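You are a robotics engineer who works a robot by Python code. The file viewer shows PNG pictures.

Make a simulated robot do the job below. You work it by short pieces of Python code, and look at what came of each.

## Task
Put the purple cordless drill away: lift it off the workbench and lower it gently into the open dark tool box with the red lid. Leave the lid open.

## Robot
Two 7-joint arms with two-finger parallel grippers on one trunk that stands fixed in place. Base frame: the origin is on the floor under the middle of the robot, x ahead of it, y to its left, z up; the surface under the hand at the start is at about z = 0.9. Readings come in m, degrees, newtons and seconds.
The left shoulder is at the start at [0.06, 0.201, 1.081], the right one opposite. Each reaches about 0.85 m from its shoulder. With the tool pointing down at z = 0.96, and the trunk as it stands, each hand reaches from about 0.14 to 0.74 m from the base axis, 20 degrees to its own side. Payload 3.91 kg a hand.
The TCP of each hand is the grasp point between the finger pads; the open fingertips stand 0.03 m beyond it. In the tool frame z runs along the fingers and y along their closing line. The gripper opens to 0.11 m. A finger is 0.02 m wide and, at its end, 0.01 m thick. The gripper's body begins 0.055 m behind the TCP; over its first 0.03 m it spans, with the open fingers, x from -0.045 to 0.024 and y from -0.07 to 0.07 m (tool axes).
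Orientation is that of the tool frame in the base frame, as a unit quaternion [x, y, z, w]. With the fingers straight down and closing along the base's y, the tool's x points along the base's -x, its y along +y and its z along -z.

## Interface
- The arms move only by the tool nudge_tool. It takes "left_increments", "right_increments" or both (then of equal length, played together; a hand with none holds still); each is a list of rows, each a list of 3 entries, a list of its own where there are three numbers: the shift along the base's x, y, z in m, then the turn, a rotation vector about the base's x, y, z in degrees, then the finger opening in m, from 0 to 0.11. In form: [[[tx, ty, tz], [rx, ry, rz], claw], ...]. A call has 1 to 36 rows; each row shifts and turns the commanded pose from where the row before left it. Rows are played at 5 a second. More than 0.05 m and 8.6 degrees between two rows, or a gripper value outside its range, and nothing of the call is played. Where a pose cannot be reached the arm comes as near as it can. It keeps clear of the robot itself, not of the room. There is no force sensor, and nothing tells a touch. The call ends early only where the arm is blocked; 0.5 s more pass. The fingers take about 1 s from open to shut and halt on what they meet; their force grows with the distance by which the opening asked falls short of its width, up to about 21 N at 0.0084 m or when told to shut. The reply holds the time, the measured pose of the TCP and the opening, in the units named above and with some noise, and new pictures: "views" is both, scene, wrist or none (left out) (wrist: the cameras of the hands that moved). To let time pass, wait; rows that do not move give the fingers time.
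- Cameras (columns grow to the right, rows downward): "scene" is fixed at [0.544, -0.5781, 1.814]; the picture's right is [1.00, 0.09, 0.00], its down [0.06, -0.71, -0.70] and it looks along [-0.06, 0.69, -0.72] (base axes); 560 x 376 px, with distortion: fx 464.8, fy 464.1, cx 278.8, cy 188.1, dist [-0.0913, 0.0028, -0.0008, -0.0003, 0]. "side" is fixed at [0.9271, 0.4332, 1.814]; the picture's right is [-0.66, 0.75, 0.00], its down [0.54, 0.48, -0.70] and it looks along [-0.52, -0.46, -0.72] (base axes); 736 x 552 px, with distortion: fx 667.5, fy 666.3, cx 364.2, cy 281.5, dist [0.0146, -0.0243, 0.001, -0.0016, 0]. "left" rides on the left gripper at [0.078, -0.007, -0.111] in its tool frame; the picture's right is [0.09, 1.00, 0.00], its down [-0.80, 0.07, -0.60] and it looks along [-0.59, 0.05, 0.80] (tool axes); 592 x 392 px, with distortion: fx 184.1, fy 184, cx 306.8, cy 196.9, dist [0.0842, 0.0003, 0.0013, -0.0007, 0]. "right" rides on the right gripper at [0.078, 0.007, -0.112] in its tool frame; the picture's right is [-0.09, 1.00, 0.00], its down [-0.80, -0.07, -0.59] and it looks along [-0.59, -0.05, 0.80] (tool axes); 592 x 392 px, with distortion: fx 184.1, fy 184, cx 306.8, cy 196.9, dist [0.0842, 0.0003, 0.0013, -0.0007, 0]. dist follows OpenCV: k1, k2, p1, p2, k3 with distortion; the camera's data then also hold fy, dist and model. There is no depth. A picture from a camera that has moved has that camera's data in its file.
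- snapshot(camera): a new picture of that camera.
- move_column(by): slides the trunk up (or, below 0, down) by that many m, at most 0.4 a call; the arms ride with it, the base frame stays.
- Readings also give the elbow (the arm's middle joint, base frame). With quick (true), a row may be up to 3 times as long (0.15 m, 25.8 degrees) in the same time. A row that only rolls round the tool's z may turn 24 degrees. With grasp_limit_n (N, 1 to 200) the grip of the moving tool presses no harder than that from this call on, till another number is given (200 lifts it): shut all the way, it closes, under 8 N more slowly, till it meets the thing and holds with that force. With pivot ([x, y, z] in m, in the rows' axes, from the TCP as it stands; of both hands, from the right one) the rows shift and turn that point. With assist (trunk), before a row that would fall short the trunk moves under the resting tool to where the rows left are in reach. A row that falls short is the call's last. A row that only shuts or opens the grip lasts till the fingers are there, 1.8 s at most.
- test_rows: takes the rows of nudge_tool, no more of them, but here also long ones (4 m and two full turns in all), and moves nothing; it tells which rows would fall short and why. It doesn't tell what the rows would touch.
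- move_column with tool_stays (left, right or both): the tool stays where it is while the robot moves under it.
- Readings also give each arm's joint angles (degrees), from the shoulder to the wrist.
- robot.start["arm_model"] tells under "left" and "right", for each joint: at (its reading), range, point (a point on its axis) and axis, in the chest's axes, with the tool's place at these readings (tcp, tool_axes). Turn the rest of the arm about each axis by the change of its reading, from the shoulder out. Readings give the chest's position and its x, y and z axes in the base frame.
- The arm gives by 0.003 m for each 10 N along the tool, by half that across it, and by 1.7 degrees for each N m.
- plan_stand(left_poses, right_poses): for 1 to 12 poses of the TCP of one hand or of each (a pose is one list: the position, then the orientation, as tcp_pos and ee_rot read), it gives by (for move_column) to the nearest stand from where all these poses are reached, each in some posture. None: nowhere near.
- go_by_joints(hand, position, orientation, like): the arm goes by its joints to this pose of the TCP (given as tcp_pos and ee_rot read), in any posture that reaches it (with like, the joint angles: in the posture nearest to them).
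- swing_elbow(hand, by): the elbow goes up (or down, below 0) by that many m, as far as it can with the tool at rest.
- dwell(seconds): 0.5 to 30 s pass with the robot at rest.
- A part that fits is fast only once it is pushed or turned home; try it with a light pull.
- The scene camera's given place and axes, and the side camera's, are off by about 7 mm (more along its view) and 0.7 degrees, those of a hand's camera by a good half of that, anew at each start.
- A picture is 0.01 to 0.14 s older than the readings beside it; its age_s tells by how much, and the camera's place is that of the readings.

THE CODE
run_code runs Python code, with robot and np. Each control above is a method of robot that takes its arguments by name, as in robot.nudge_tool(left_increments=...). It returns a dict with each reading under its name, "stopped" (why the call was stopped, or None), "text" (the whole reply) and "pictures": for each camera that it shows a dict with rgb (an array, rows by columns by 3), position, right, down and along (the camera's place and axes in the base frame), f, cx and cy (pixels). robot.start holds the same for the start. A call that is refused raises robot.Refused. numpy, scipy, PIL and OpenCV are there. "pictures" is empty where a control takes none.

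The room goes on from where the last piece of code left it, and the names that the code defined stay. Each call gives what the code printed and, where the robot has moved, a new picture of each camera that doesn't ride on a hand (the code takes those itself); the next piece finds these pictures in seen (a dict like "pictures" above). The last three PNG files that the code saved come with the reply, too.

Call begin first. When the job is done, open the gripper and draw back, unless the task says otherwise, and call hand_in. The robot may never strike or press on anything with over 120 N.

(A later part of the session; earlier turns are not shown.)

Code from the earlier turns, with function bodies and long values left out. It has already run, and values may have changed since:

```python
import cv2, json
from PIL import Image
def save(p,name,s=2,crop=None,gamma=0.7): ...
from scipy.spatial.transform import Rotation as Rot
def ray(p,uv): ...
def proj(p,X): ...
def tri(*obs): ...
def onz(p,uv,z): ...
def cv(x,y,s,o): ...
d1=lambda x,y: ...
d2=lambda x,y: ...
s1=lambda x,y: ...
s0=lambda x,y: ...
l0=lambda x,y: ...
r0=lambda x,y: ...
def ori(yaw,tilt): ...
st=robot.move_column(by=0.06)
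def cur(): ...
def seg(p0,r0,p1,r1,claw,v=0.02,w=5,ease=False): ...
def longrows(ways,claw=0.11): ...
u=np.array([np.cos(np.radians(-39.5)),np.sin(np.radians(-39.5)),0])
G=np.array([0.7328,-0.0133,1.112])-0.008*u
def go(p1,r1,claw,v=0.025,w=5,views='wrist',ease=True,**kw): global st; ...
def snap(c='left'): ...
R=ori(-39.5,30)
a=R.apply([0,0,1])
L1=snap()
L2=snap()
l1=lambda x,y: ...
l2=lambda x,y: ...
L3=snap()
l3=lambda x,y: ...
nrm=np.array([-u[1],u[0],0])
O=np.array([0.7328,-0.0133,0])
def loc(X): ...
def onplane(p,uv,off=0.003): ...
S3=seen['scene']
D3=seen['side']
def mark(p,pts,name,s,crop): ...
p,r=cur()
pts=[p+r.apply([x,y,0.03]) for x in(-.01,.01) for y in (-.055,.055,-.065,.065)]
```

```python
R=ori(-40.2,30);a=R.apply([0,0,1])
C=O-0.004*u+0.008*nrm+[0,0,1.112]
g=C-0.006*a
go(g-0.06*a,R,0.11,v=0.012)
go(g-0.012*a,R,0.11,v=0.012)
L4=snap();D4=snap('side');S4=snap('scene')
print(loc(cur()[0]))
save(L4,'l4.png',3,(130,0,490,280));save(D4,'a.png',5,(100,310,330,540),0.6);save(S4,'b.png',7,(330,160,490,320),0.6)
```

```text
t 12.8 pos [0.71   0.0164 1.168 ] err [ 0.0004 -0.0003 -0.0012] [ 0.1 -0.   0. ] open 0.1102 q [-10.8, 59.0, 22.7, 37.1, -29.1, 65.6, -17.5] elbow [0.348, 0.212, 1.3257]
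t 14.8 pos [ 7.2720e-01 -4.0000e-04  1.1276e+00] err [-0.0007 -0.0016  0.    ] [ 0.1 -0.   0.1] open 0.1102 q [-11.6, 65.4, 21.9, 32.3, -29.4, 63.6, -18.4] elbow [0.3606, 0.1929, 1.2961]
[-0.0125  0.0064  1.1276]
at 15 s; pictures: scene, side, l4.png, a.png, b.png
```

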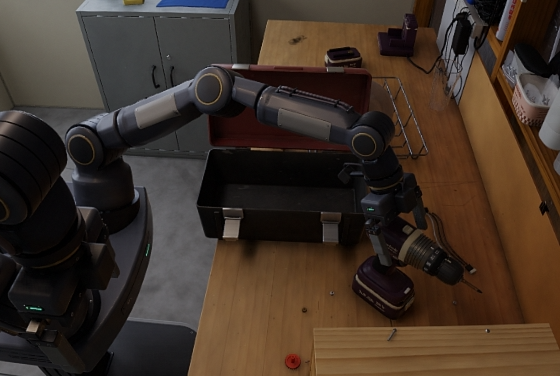

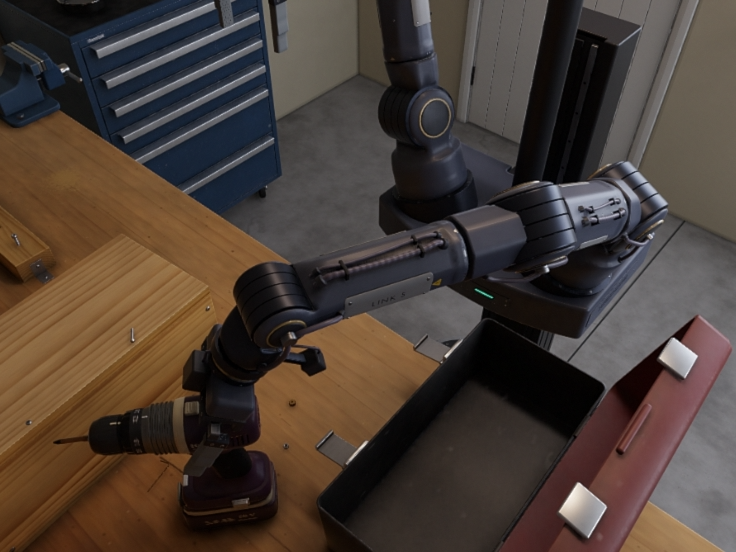

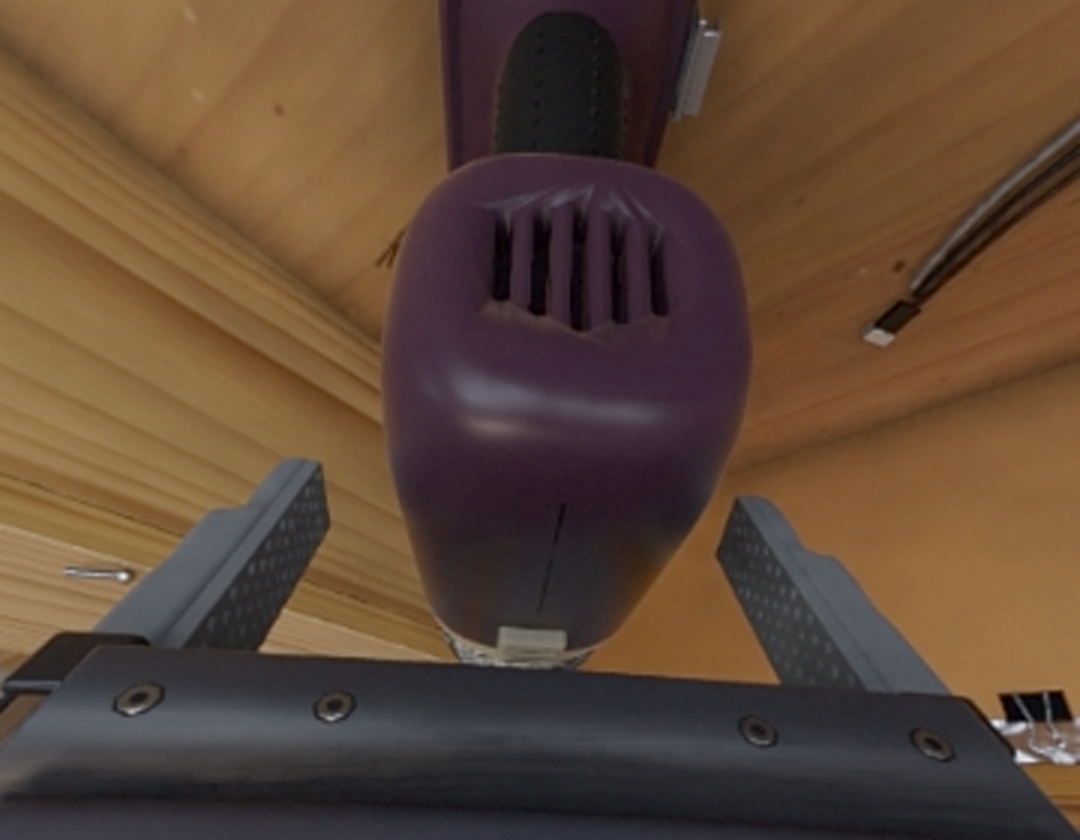

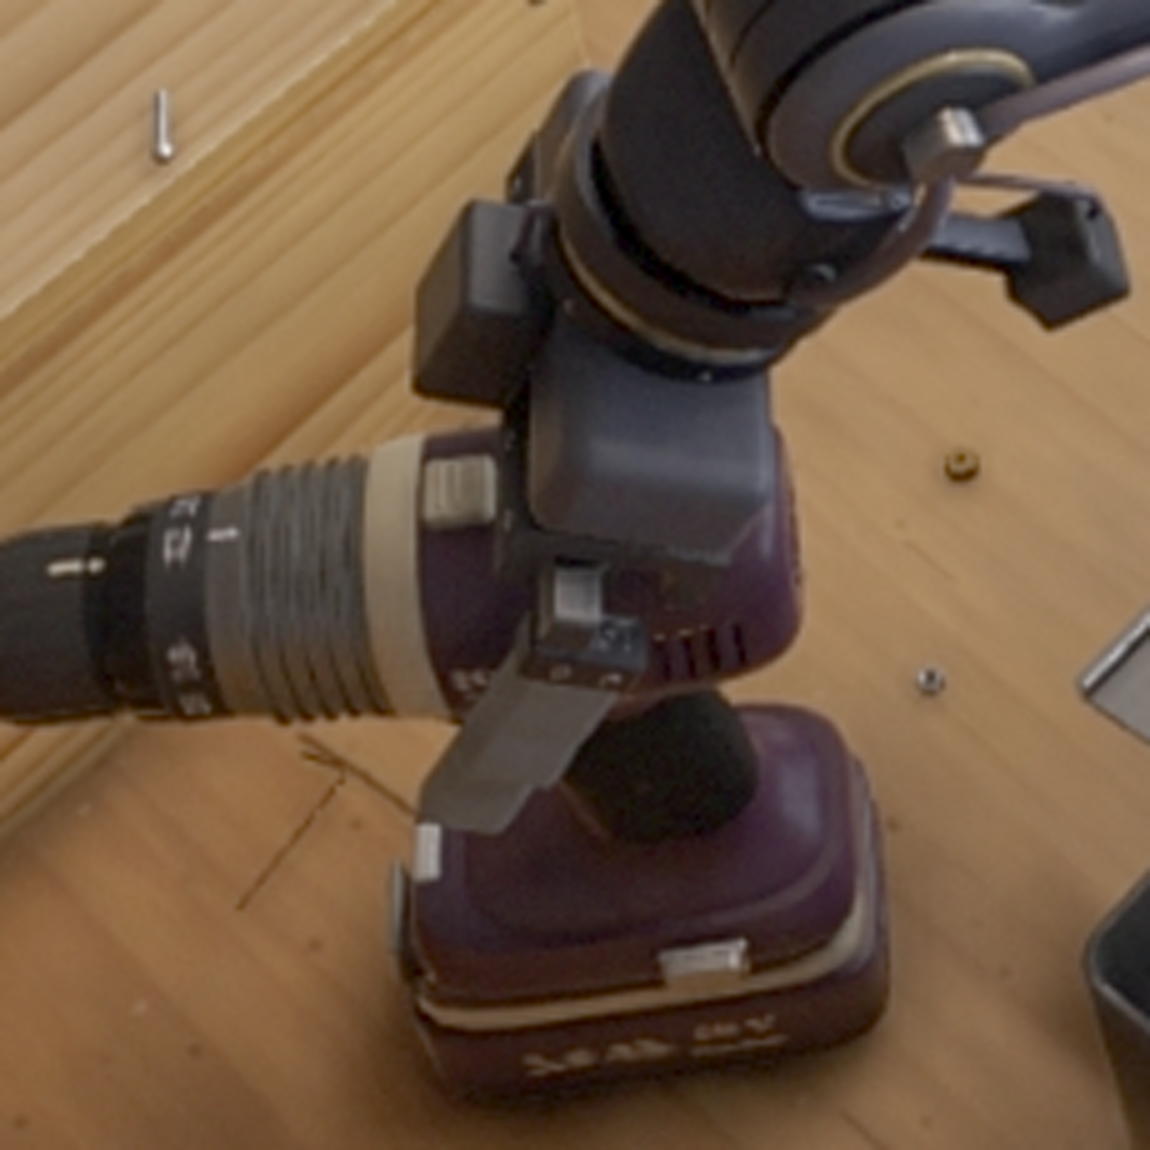

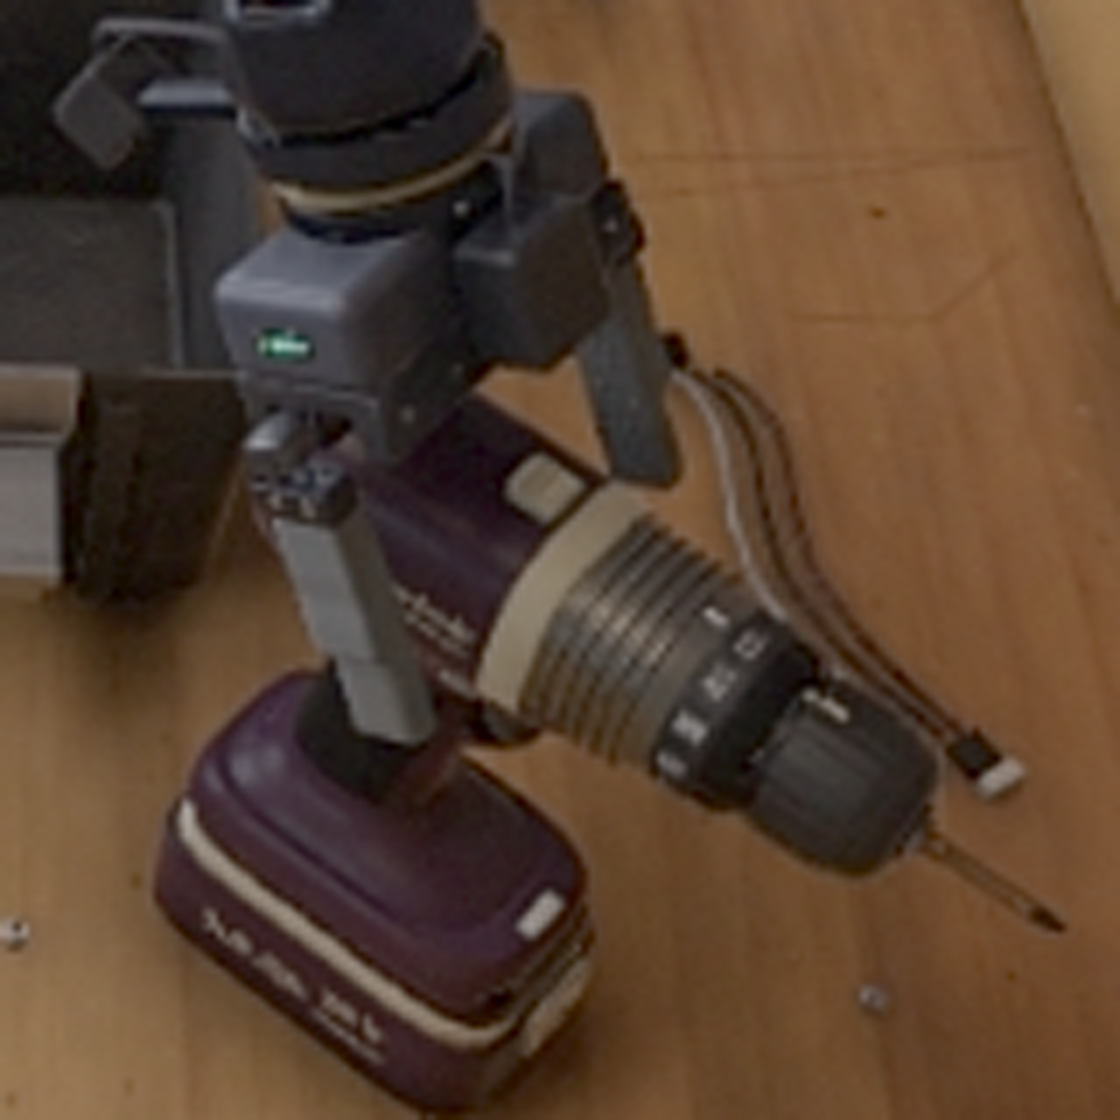

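```python
l4=lambda x,y:(L4,cv(x,y,3,(130,0)))
print('switch',loc(onz(*l4(532,640),1.144)),'seam',loc(onz(*l4(563,505),1.141)),loc(onz(*l4(540,610),1.141)))
print('vent',loc(tri(l4(578,268),l3(615,340),l2(605,128),l1(454,571))[0]),loc(tri(l4(578,268),l3(615,340),l2(605,128))[0]))
print('seam end',loc(tri(l4(563,505),l3(603,530),l2(596,275))[0]))
print('switch rear',loc(tri(l4(533,629),l3(570,679),l2(572,412))[0]))
go(g,R,0.11,v=0.008)
print(loc(cur()[0]))
Rb=ori(0,30)
ways=[(g+[0,0,0.04],R),(g+[-0.06,0.0,0.10],R),(g+[-0.16,0.0,0.17],ori(-25,30)),([0.47,0.228,g[2]+0.17],Rb),([0.47,0.228,g[2]],Rb)]
print(robot.test_rows(left_increments=longrows(ways))['text'])
L5=snap();save(L5,'l5.png',3,(130,0,490,280))
```

```text
switch [-0.0097  0.008   1.144 ] seam [-0.0657  0.0088  1.141 ] [-0.0221  0.0089  1.141 ]
vent [-0.0832  0.0064  1.1139] [-0.1065  0.0047  1.1467]
seam end [-0.0698  0.0081  1.1442]
switch rear [-0.0205  0.0072  1.1455]
t 16.0 pos [ 0.7333 -0.0028  1.1167] err [ 0.0008 -0.0002 -0.0005] [ 0.1  0.1 -0.4] open 0.1102 q [-11.6, 67.4, 22.0, 30.2, -29.2, 63.6, -19.6] elbow [0.3647, 0.1859, 1.2842]
[-0.0063  0.0084  1.1167]
every row is in reach
at 16 s; pictures: scene, side, l5.png
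```

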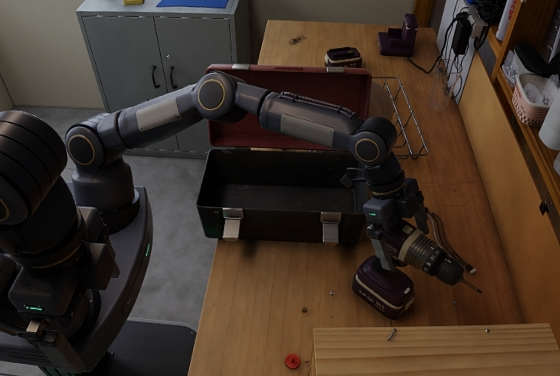

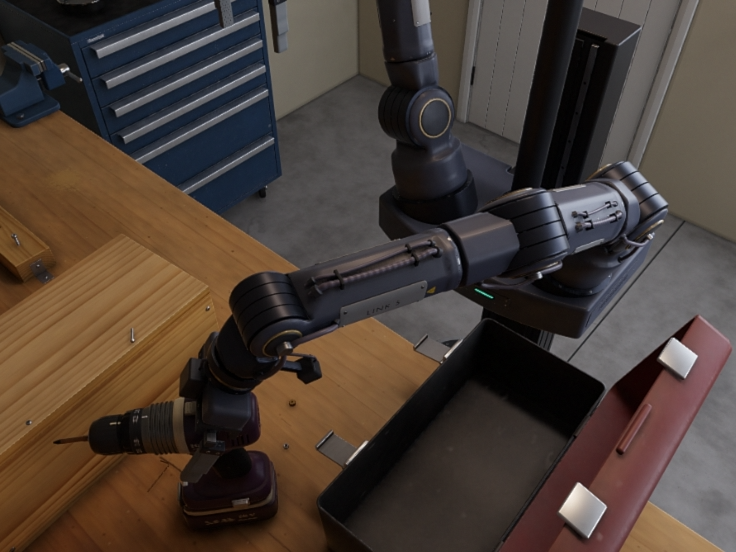

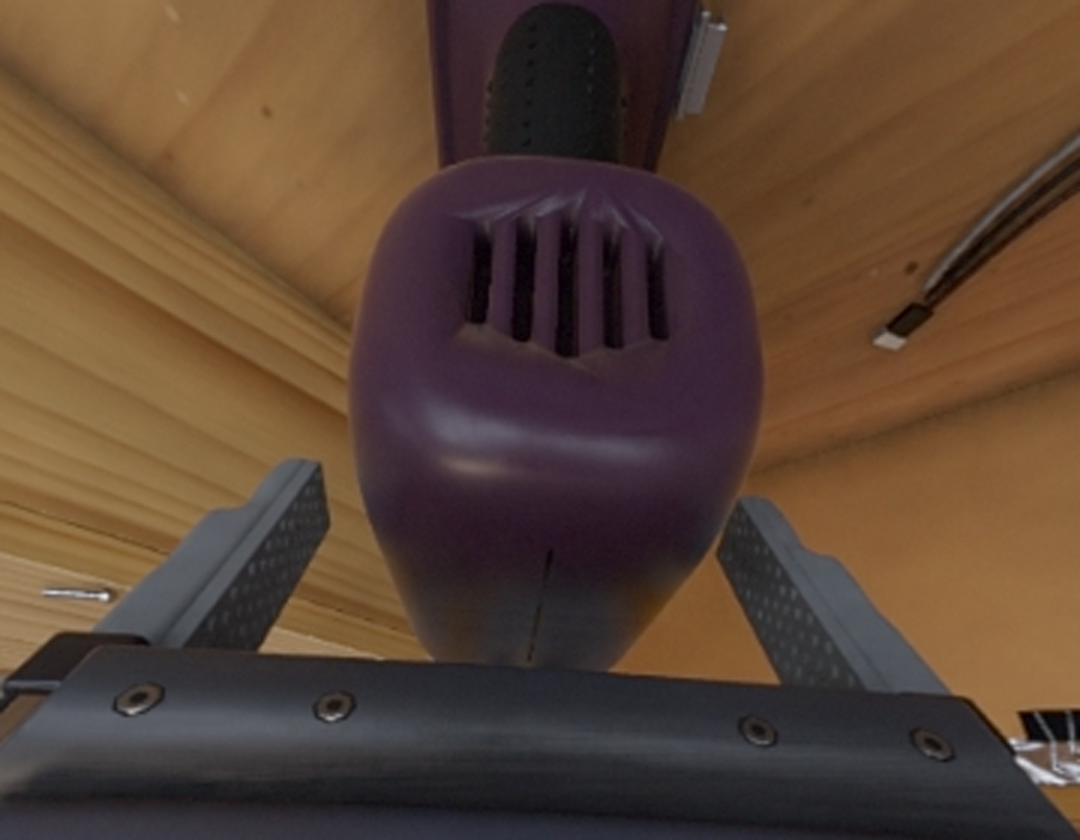

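```python
Z=[0,0,0]
st=robot.nudge_tool(left_increments=[[Z,Z,c] for c in (0.09,0.078,0.072,0.067,0.062,0.057,0.05,0.0,0.0,0.0)])
print(st['text'])
gp,gr=cur()
L6=snap();D6=snap('side');S6=snap('scene')
save(L6,'l5.png',3,(130,0,490,280));save(D6,'a.png',4,(30,310,330,540),0.6);save(S6,'b.png',7,(330,160,490,330),0.6)
```

```text
t: 19.7
left_tcp_pos: [0.7332, -0.003, 1.1164]
left_ee_rot: [0.335, 0.906, -0.092, 0.242]
left_opening: 0.062
left_joint angles: [-11.6, 67.6, 22.1, 29.8, -29.0, 63.9, -19.7]
left_elbow: [0.3627, 0.1867, 1.285]
right_tcp_pos: [0.3119, -0.333, 1.3656]
right_ee_rot: [0.0, 1.0, 0.0, -0.001]
right_opening: 0.1101
right_joint angles: [14.6, -7.1, 17.0, 75.3, -19.3, 111.1, -4.8]
right_elbow: [0.0202, -0.3063, 1.4597]
left joints allow a turn about the tool's z of: [150.0, -200.0]
trunk travel left (down, up): [-0.585, 0.005]
chest position: [0.0025, -0.0008, 1.1404]
chest axes: [[1.0, 0.0, -0.0018], [0.0, 1.0, 0.0007], [0.0018, -0.0007, 1.0]]
at 20 s; pictures: scene, side, l5.png, a.png, b.png
```

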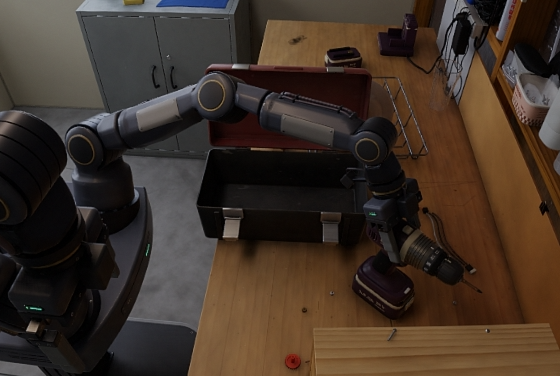

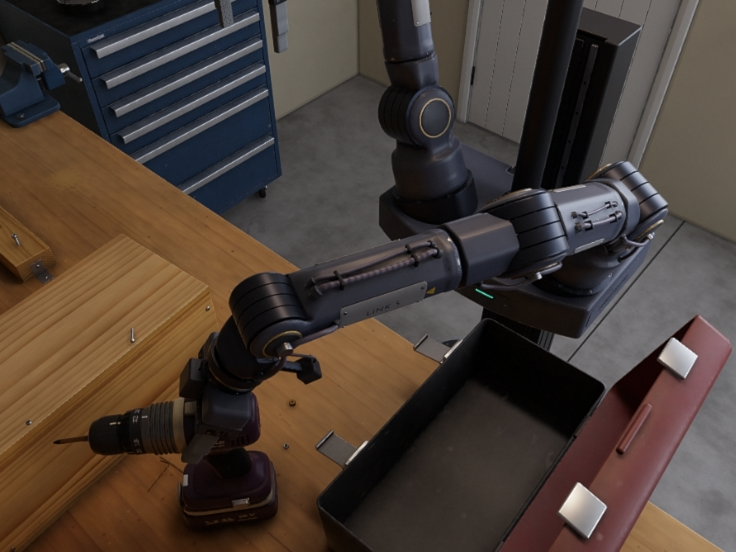

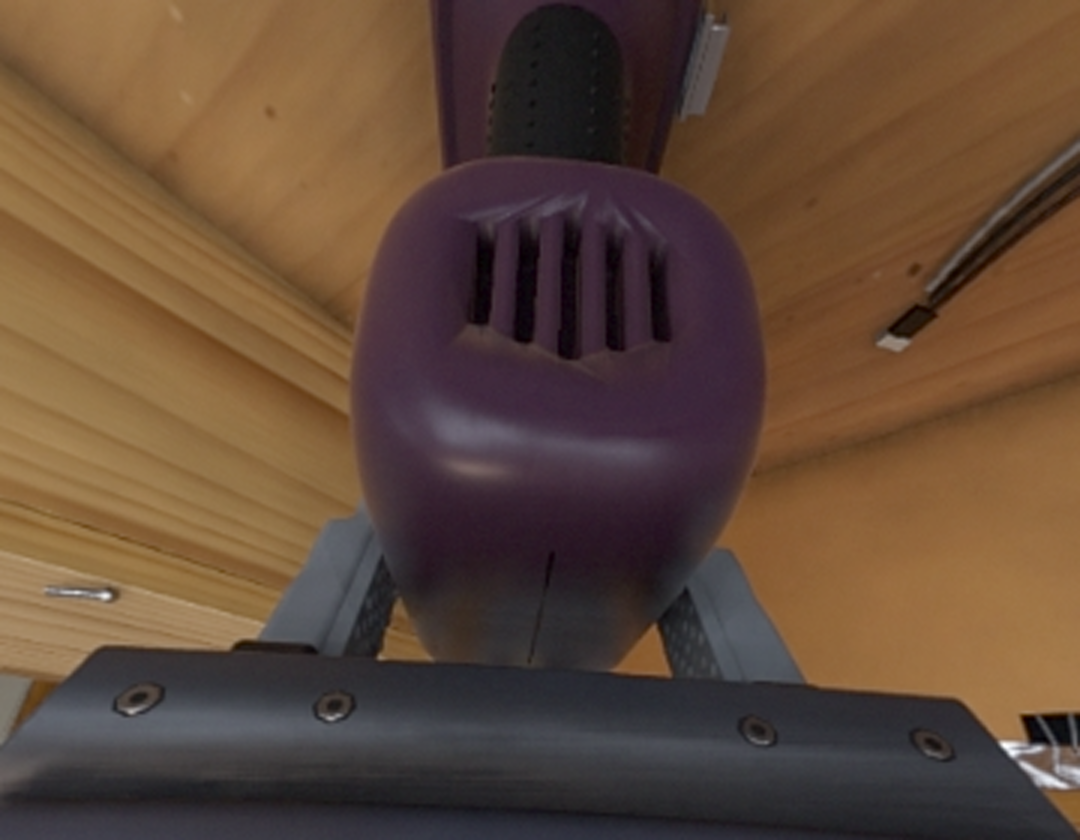

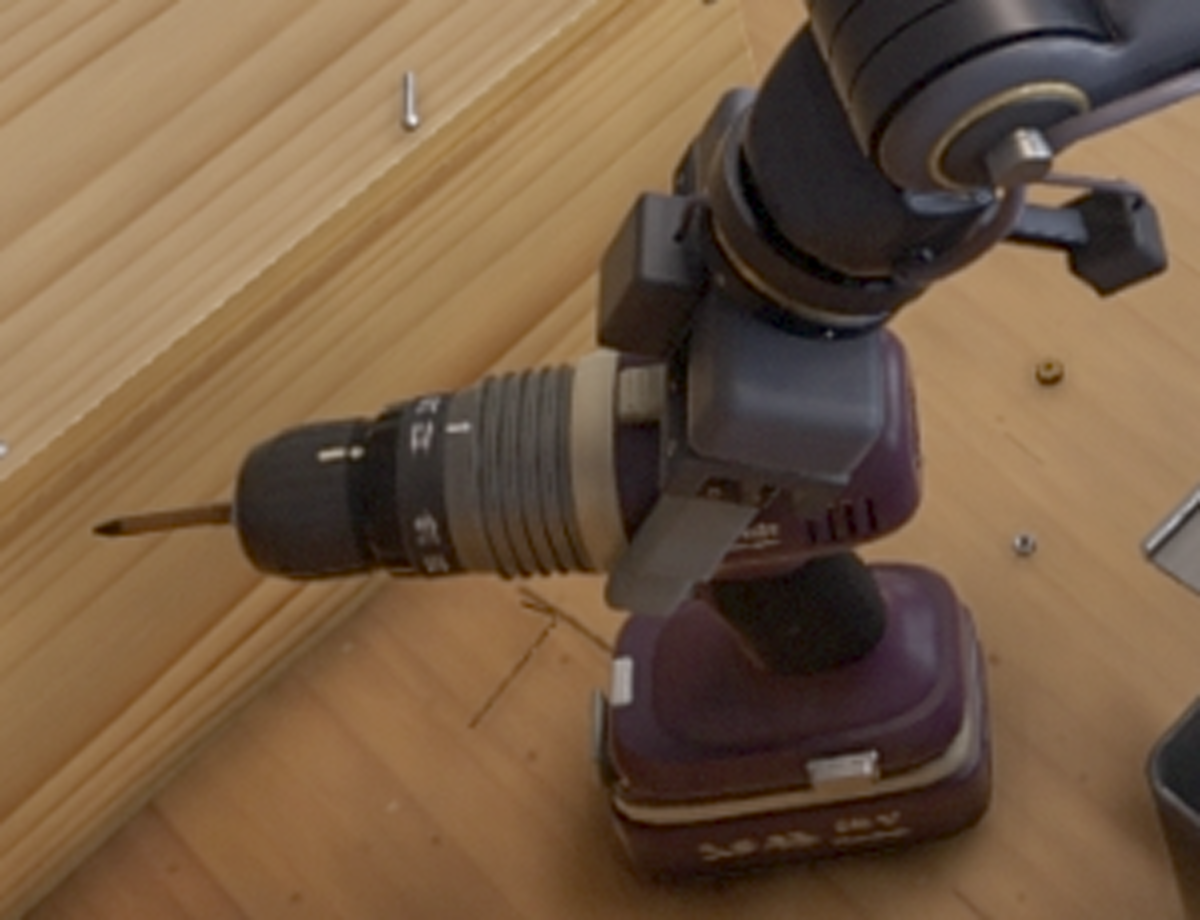

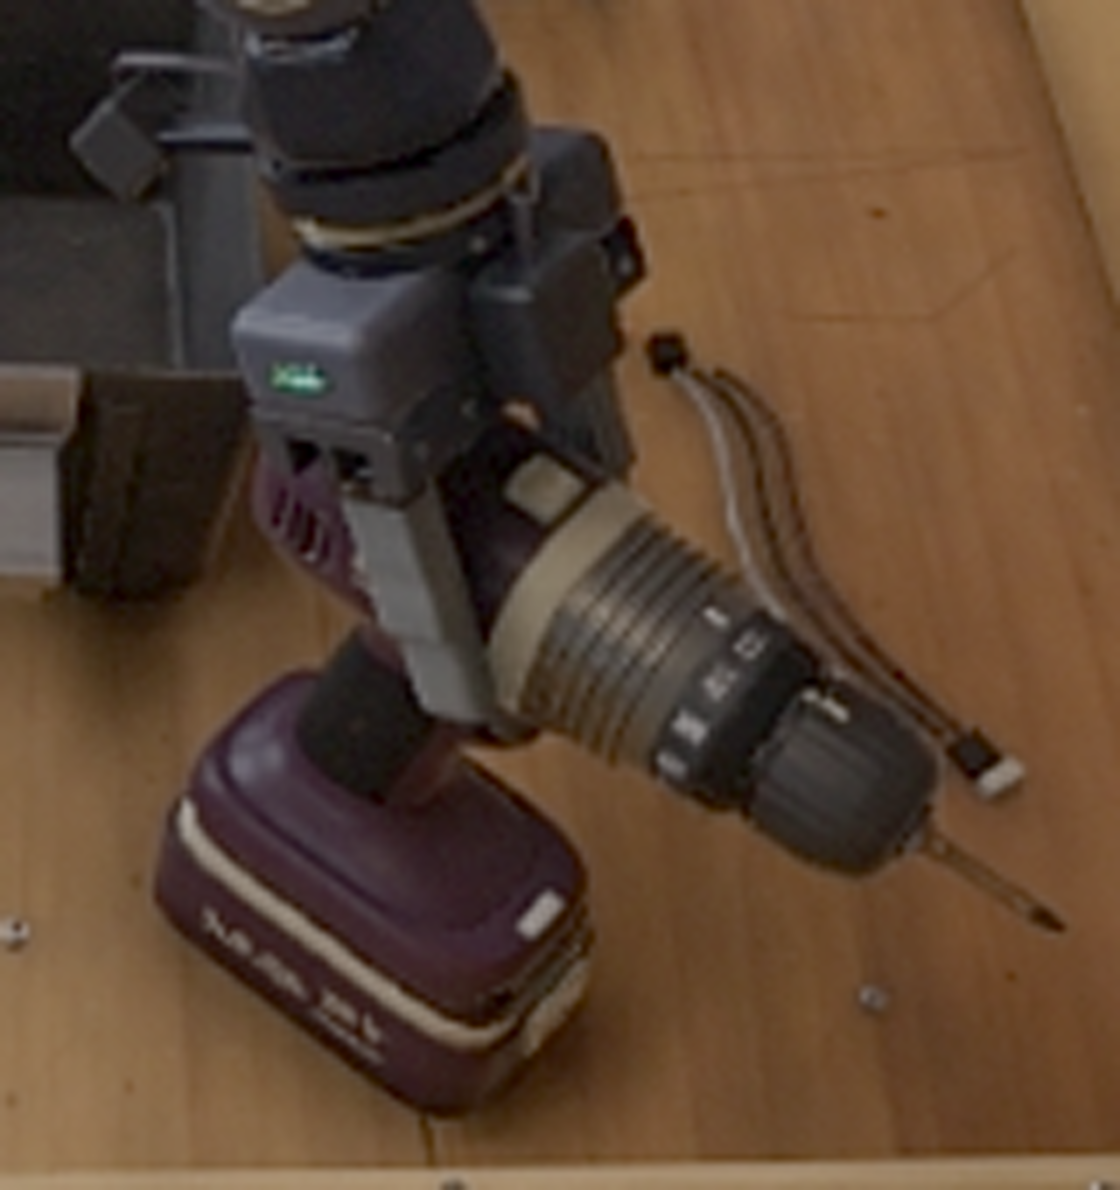

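```python
def nud(d,n,claw=0.0,rv=(0,0,0)):
    global st
    t=np.diff(0.5-0.5*np.cos(np.linspace(0,np.pi,n+1)))
    st=robot.nudge_tool(left_increments=[[(np.array(d)*k).tolist(),(np.array(rv)*k).tolist(),claw] for k in t])
    p,r=cur();print('t',st['t'],st['stopped'],p,'rot vs grasp',(r*gr.inv()).as_rotvec(degrees=True).round(1),st['left_opening'],st['left_joint angles'])
nud([0,0,0.022],10)
L7=snap();st=robot.dwell(seconds=1.5);print(cur()[0],st['left_opening']);L8=snap();D7=snap('side');S7=snap('scene')
def pair(ps,name,s,crop,gamma=0.7):
    ims=[cv2.resize((255*(p['rgb'][crop[1]:crop[3],crop[0]:crop[2]]/255.)**gamma).astype(np.uint8),None,fx=s,fy=s,interpolation=cv2.INTER_CUBIC) for p in ps]
    Image.fromarray(np.hstack(ims)).save(name)
pair([L6,L7,L8],'l5.png',2.5,(220,0,410,240));save(D7,'a.png',4,(30,310,330,540),0.6);save(S7,'b.png',7,(330,160,490,330),0.6)
```

```text
t 22.6 None [ 7.3350e-01 -9.0000e-04  1.1392e+00] rot vs grasp [ 0.   0.1 -0. ] 0.062 [-12.8, 67.1, 22.1, 26.5, -28.6, 67.4, -20.3]
[ 7.3370e-01 -6.0000e-04  1.1394e+00] 0.062
at 24 s; pictures: scene, side, l5.png, a.png, b.png
```

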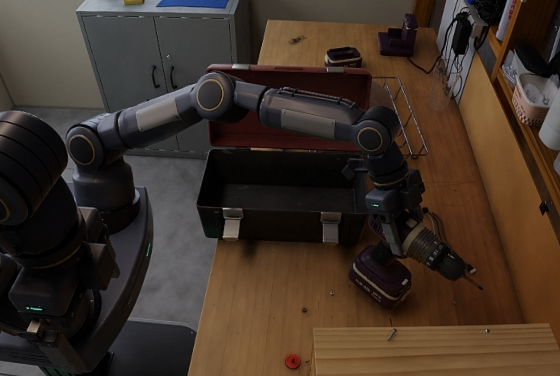

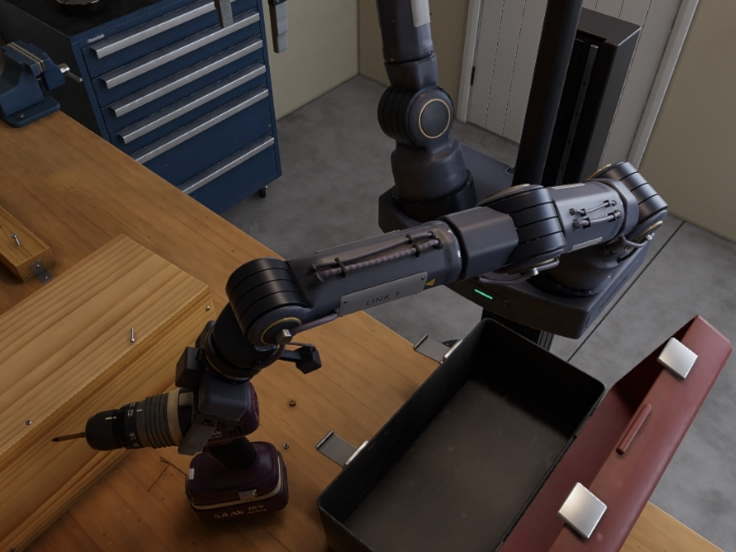

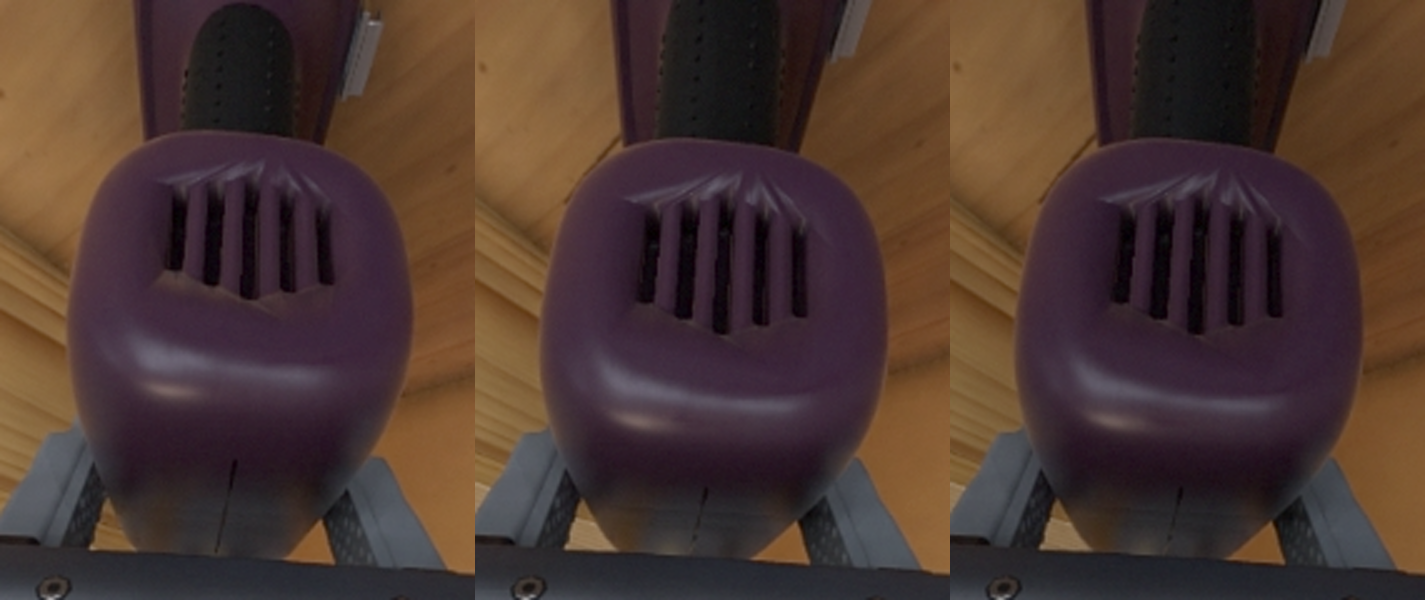

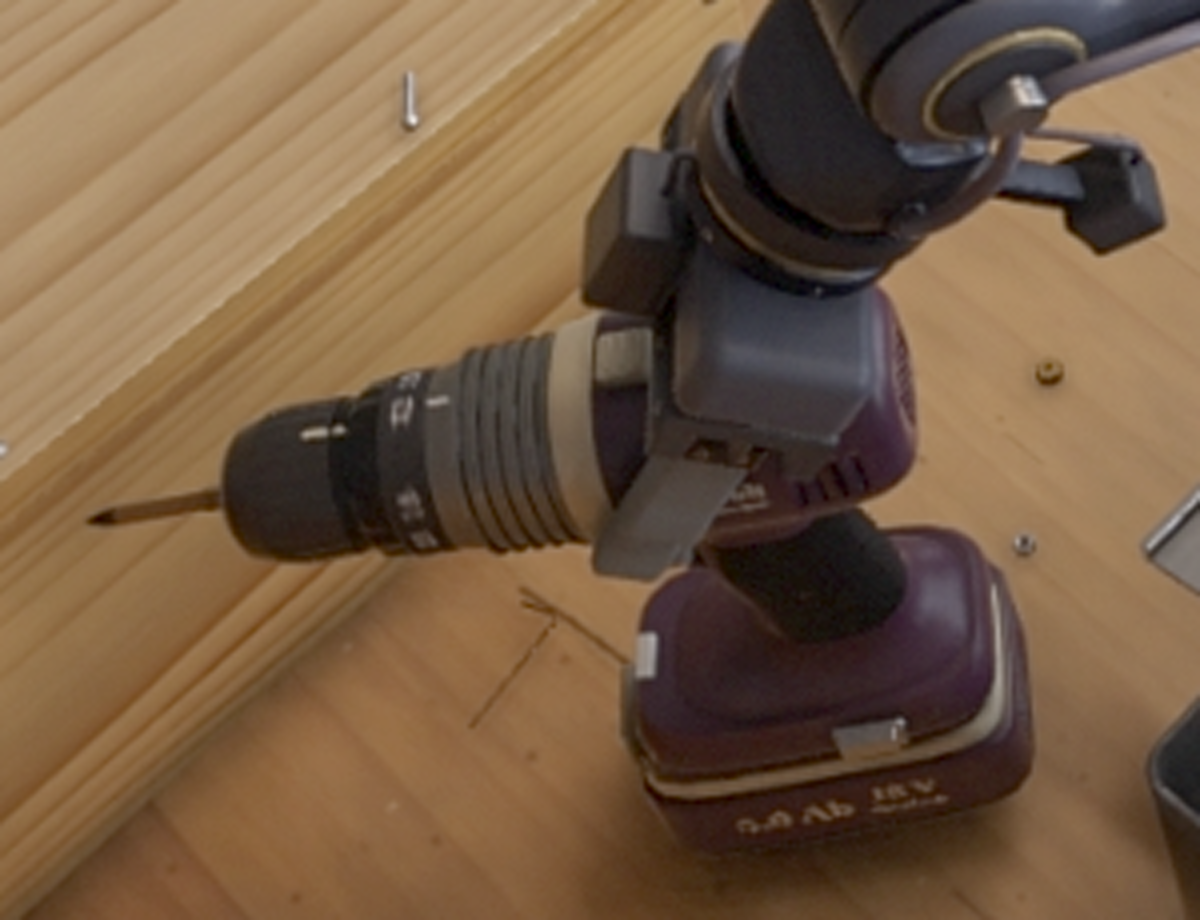

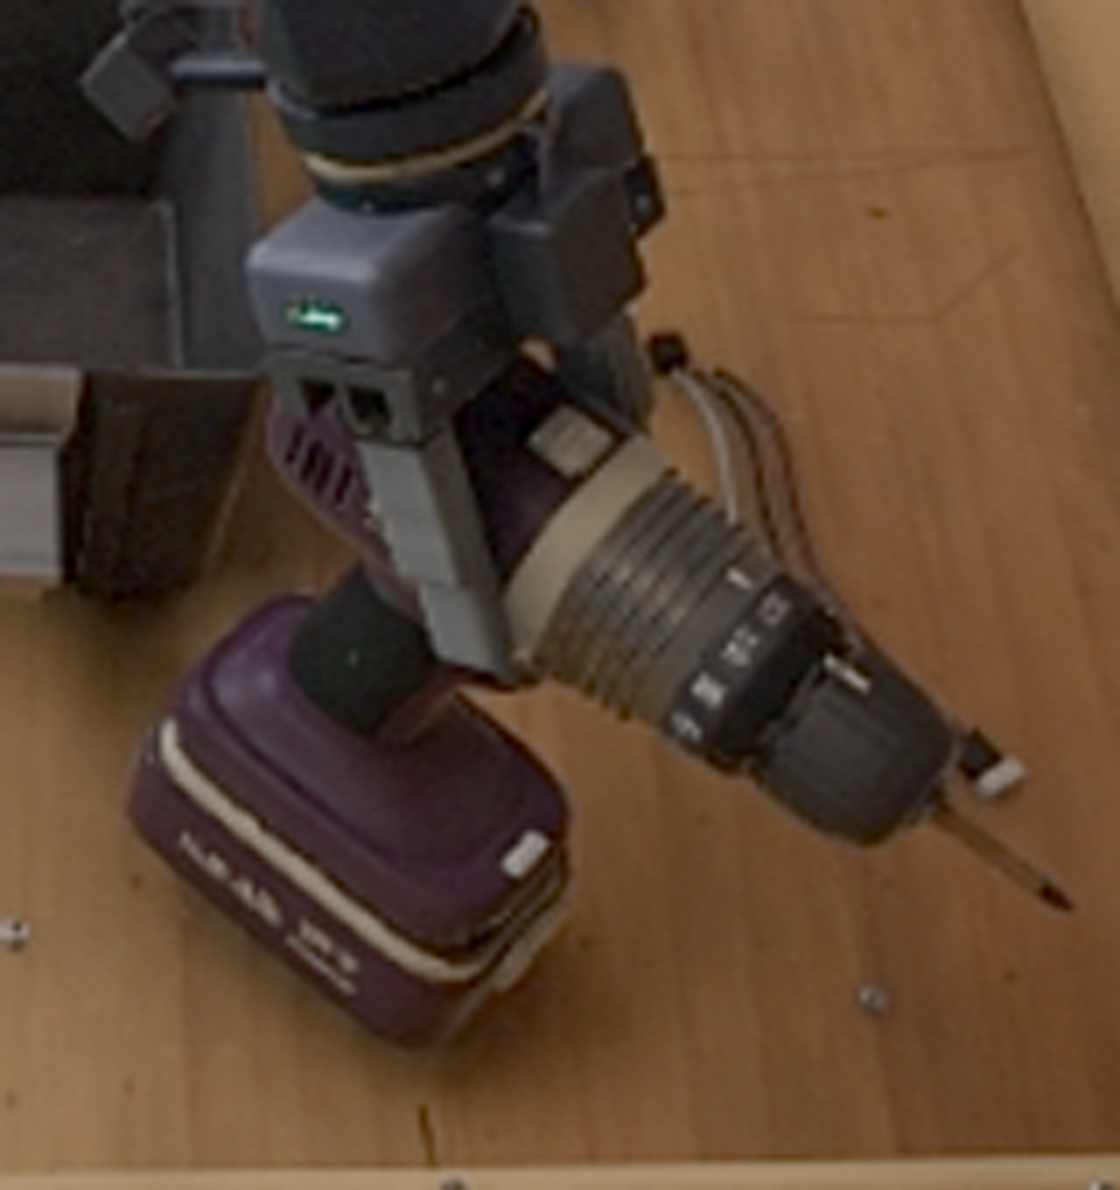

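```python
d7=lambda x,y:(D7,cv(x,y,4,(30,310)))
s7=lambda x,y:(S7,cv(x,y,7,(330,160)))
A0=np.array([tri(d1(95,410),s1(995,683))[0],tri(d1(340,332),s1(757,460))[0],tri(d1(458,307),s1(647,371))[0],tri(d1(622,560),s1(470,670))[0],tri(d1(648,268),s1(475,238))[0]])
A1=np.array([tri(d7(88,521),s7(1072,908))[0],tri(d7(323,432),s7(848,674))[0],tri(d7(437,402),s7(740,577))[0],tri(d7(646,655),s7(523,855))[0],tri(d7(625,357),s7(571,440))[0]])
for x,y in zip(A0,A1): print(loc(x),loc(y))
rr,_=Rot.align_vectors(A1-A1.mean(0),A0-A0.mean(0));rv=rr.as_rotvec(degrees=True);print(rv@u,rv@nrm,rv[2])
for s in(-0.07,0.045):
    q=O+s*u+[0,0,0.9];print(loc(rr.apply(q-A0.mean(0))+A1.mean(0)))
q=O-0.004*u+[0,0,1.112];print(loc(rr.apply(q-A0.mean(0))+A1.mean(0)))
```

```text
[ 0.1677 -0.      1.1089] [1.669e-01 1.100e-03 1.116e+00]
[ 9.1100e-02 -5.0000e-04  1.1318e+00] [9.2300e-02 9.0000e-04 1.1451e+00]
[ 5.6000e-02 -1.0000e-04  1.1371e+00] [0.0577 0.0015 1.1535]
[ 0.0398 -0.0013  0.975 ] [2.830e-02 8.000e-04 9.929e-01]
[0.     0.     1.1442] [0.003  0.0014 1.1632]
0.1872143569114515 4.551503698347714 -0.16573867432666653
[-0.0867  0.0026  0.9266]
[0.028  0.0023 0.9174]
[-0.0041  0.0017  1.1326]
at 24 s; pictures: none, as the robot has not moved
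```

```python
print('latch',tri(d2(47,472),s0(476,610)),tri(d2(97,423),s0(428,608)))
R2=ori(-40.2,34.5)
ways=[(gp+[-0.012,-0.005,0.085],R2),(gp+[-0.07,-0.005,0.16],R2)]
print(robot.test_rows(left_increments=longrows(ways,0.0))['text'])
go(*ways[0],0.0,v=0.009)
L9=snap();pair([L6,L8,L9],'l5.png',2.5,(220,0,410,240))
```

```text
latch (array([0.6168, 0.0635, 0.9886]), [0.0029, 0.0029]) (array([0.5818, 0.0627, 0.9877]), [0.0023, 0.0023])
every row is in reach
t 27.3 pos [ 0.7207 -0.0097  1.2013] err [-0.0005 -0.0017 -0.0001] [-0.1 -0.2  0.2] open 0.062 q [-14.2, 60.4, 22.4, 30.7, -27.7, 65.8, -17.7] elbow [0.3449, 0.1915, 1.3222]
at 27 s; pictures: scene, side, l5.png
```

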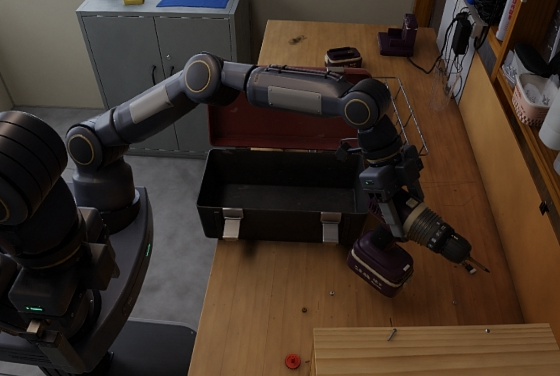

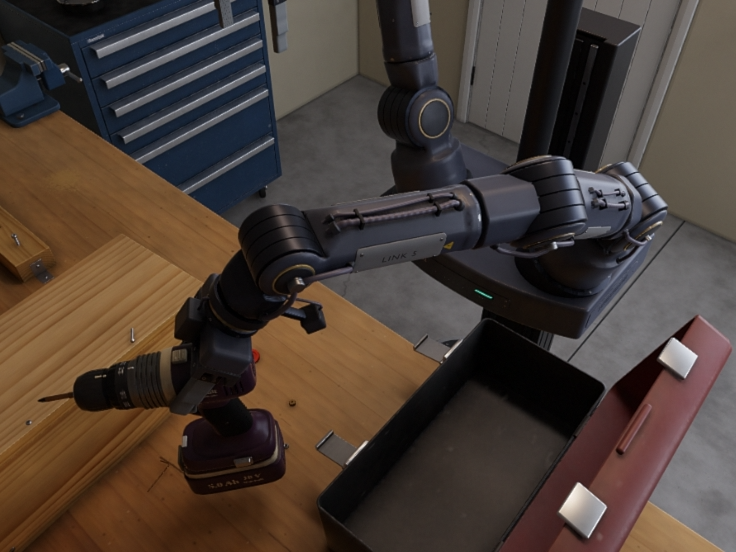

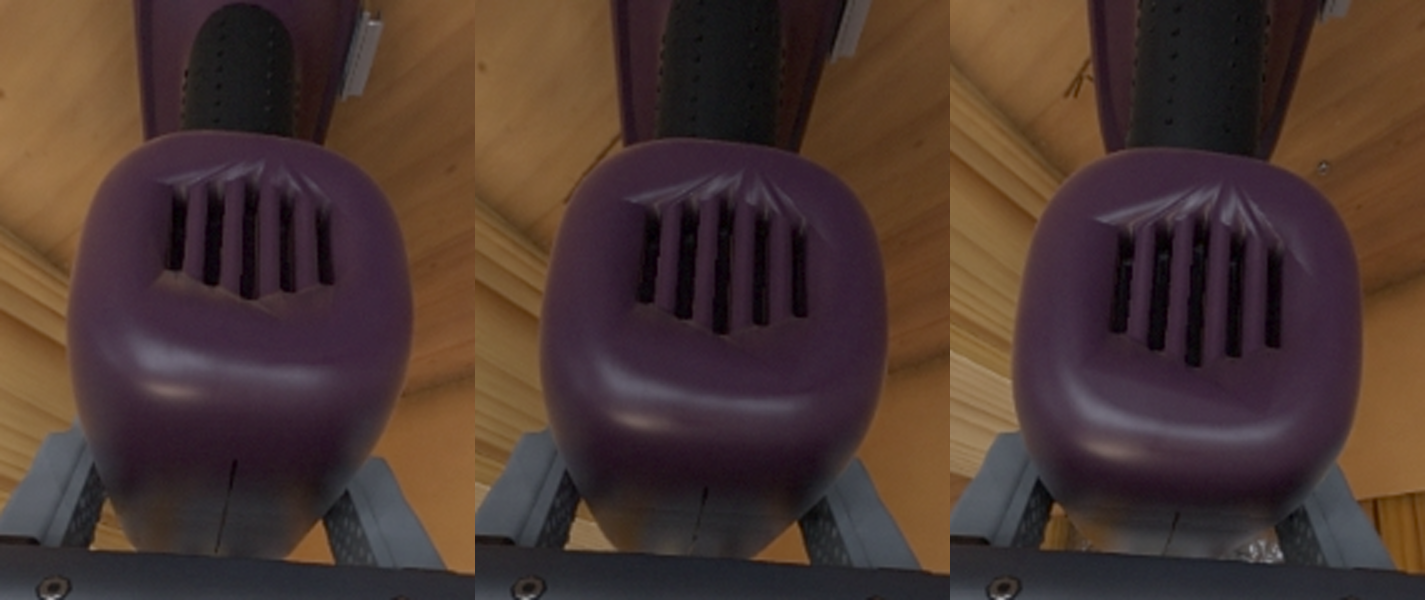

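```python
go(gp+[-0.07,-0.005,0.16],R2,0.0,v=0.011)
L10=snap()
Rb=ori(-5,34.5)
B=np.array([0.475,0.232,gp[2]+0.16])
print(robot.test_rows(left_increments=longrows([(B,Rb),(B-[0,0,0.16],Rb),(B-[0.09,0,0.03],Rb)],0.0))['text'])
pair([L6,L9,L10],'l5.png',2.5,(220,0,410,240))
```

```text
t 30.9 pos [ 0.6637 -0.0079  1.2776] err [0.0005 0.0001 0.0012] [ 0.1  0.  -0.1] open 0.062 q [-15.4, 48.6, 25.7, 40.4, -30.0, 70.0, -11.4] elbow [0.3033, 0.2149, 1.3704]
every row is in reach
at 31 s; pictures: scene, side, l5.png
```

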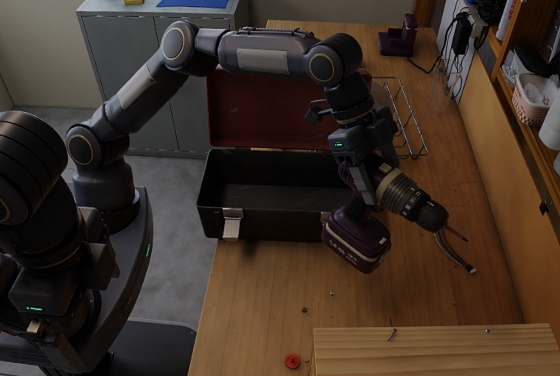

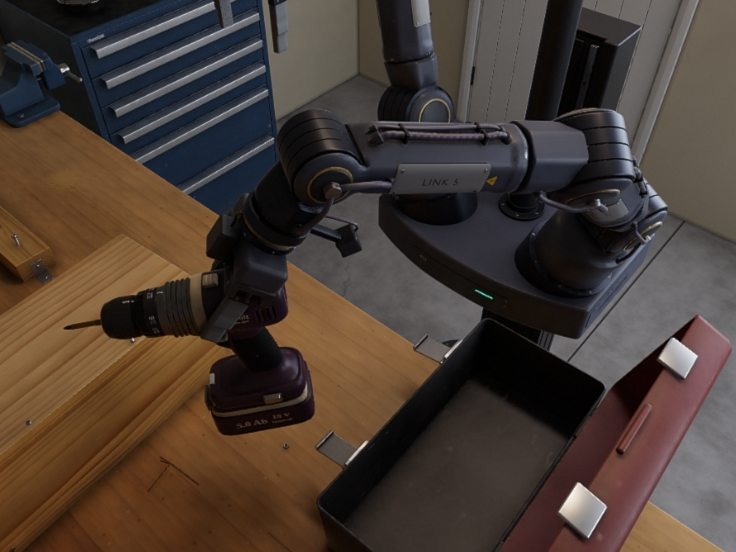

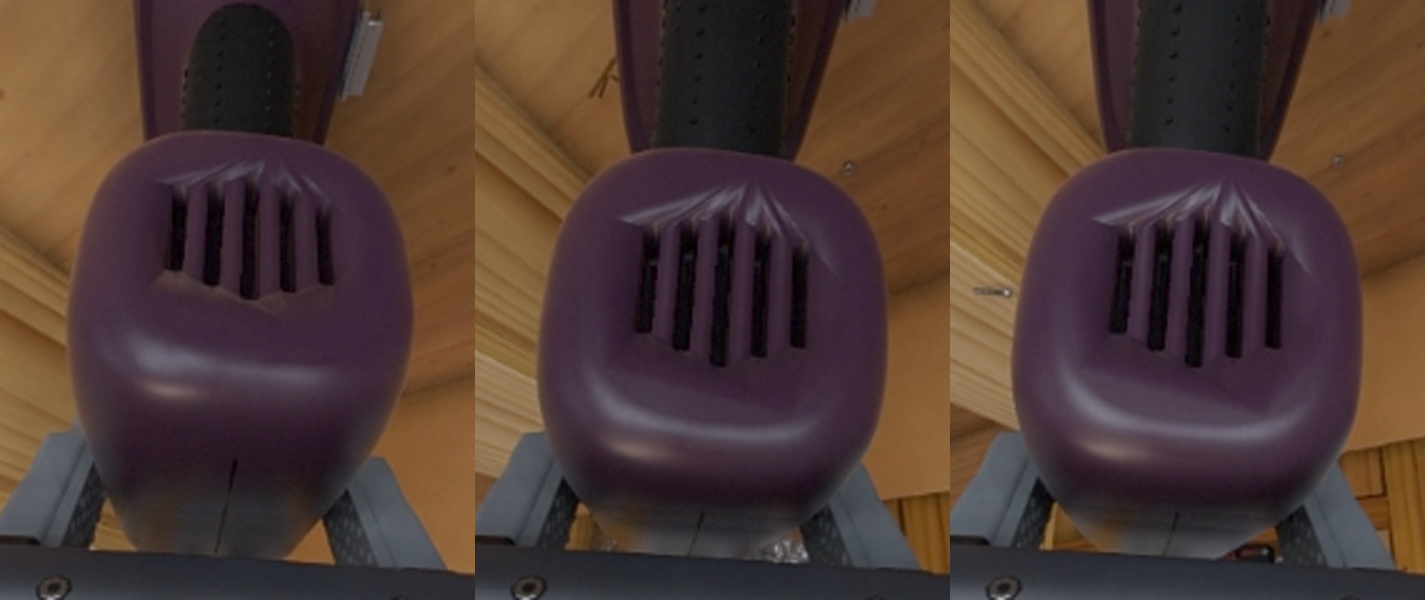

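```python
Rb=ori(0,34.5)
B=np.array([0.465,0.230,gp[2]+0.16])
go(B,Rb,0.0,v=0.015,w=3)
L11=snap();D11=snap('side');S11=snap('scene')
save(L11,'l5.png',2);save(D11,'a.png',3,(300,200,736,552),0.6);save(S11,'b.png',5,(180,50,400,260),0.6)
```

```text
t 38.0 pos [0.462  0.2311 1.2771] err [-0.003   0.0011  0.0007] [-0.2  0.2 -0.2] open 0.062 q [-1.8, -2.5, 12.7, 99.8, -29.5, 55.1, 19.4] elbow [0.0433, 0.3193, 1.4591]
at 38 s; pictures: scene, side, l5.png, a.png, b.png
```

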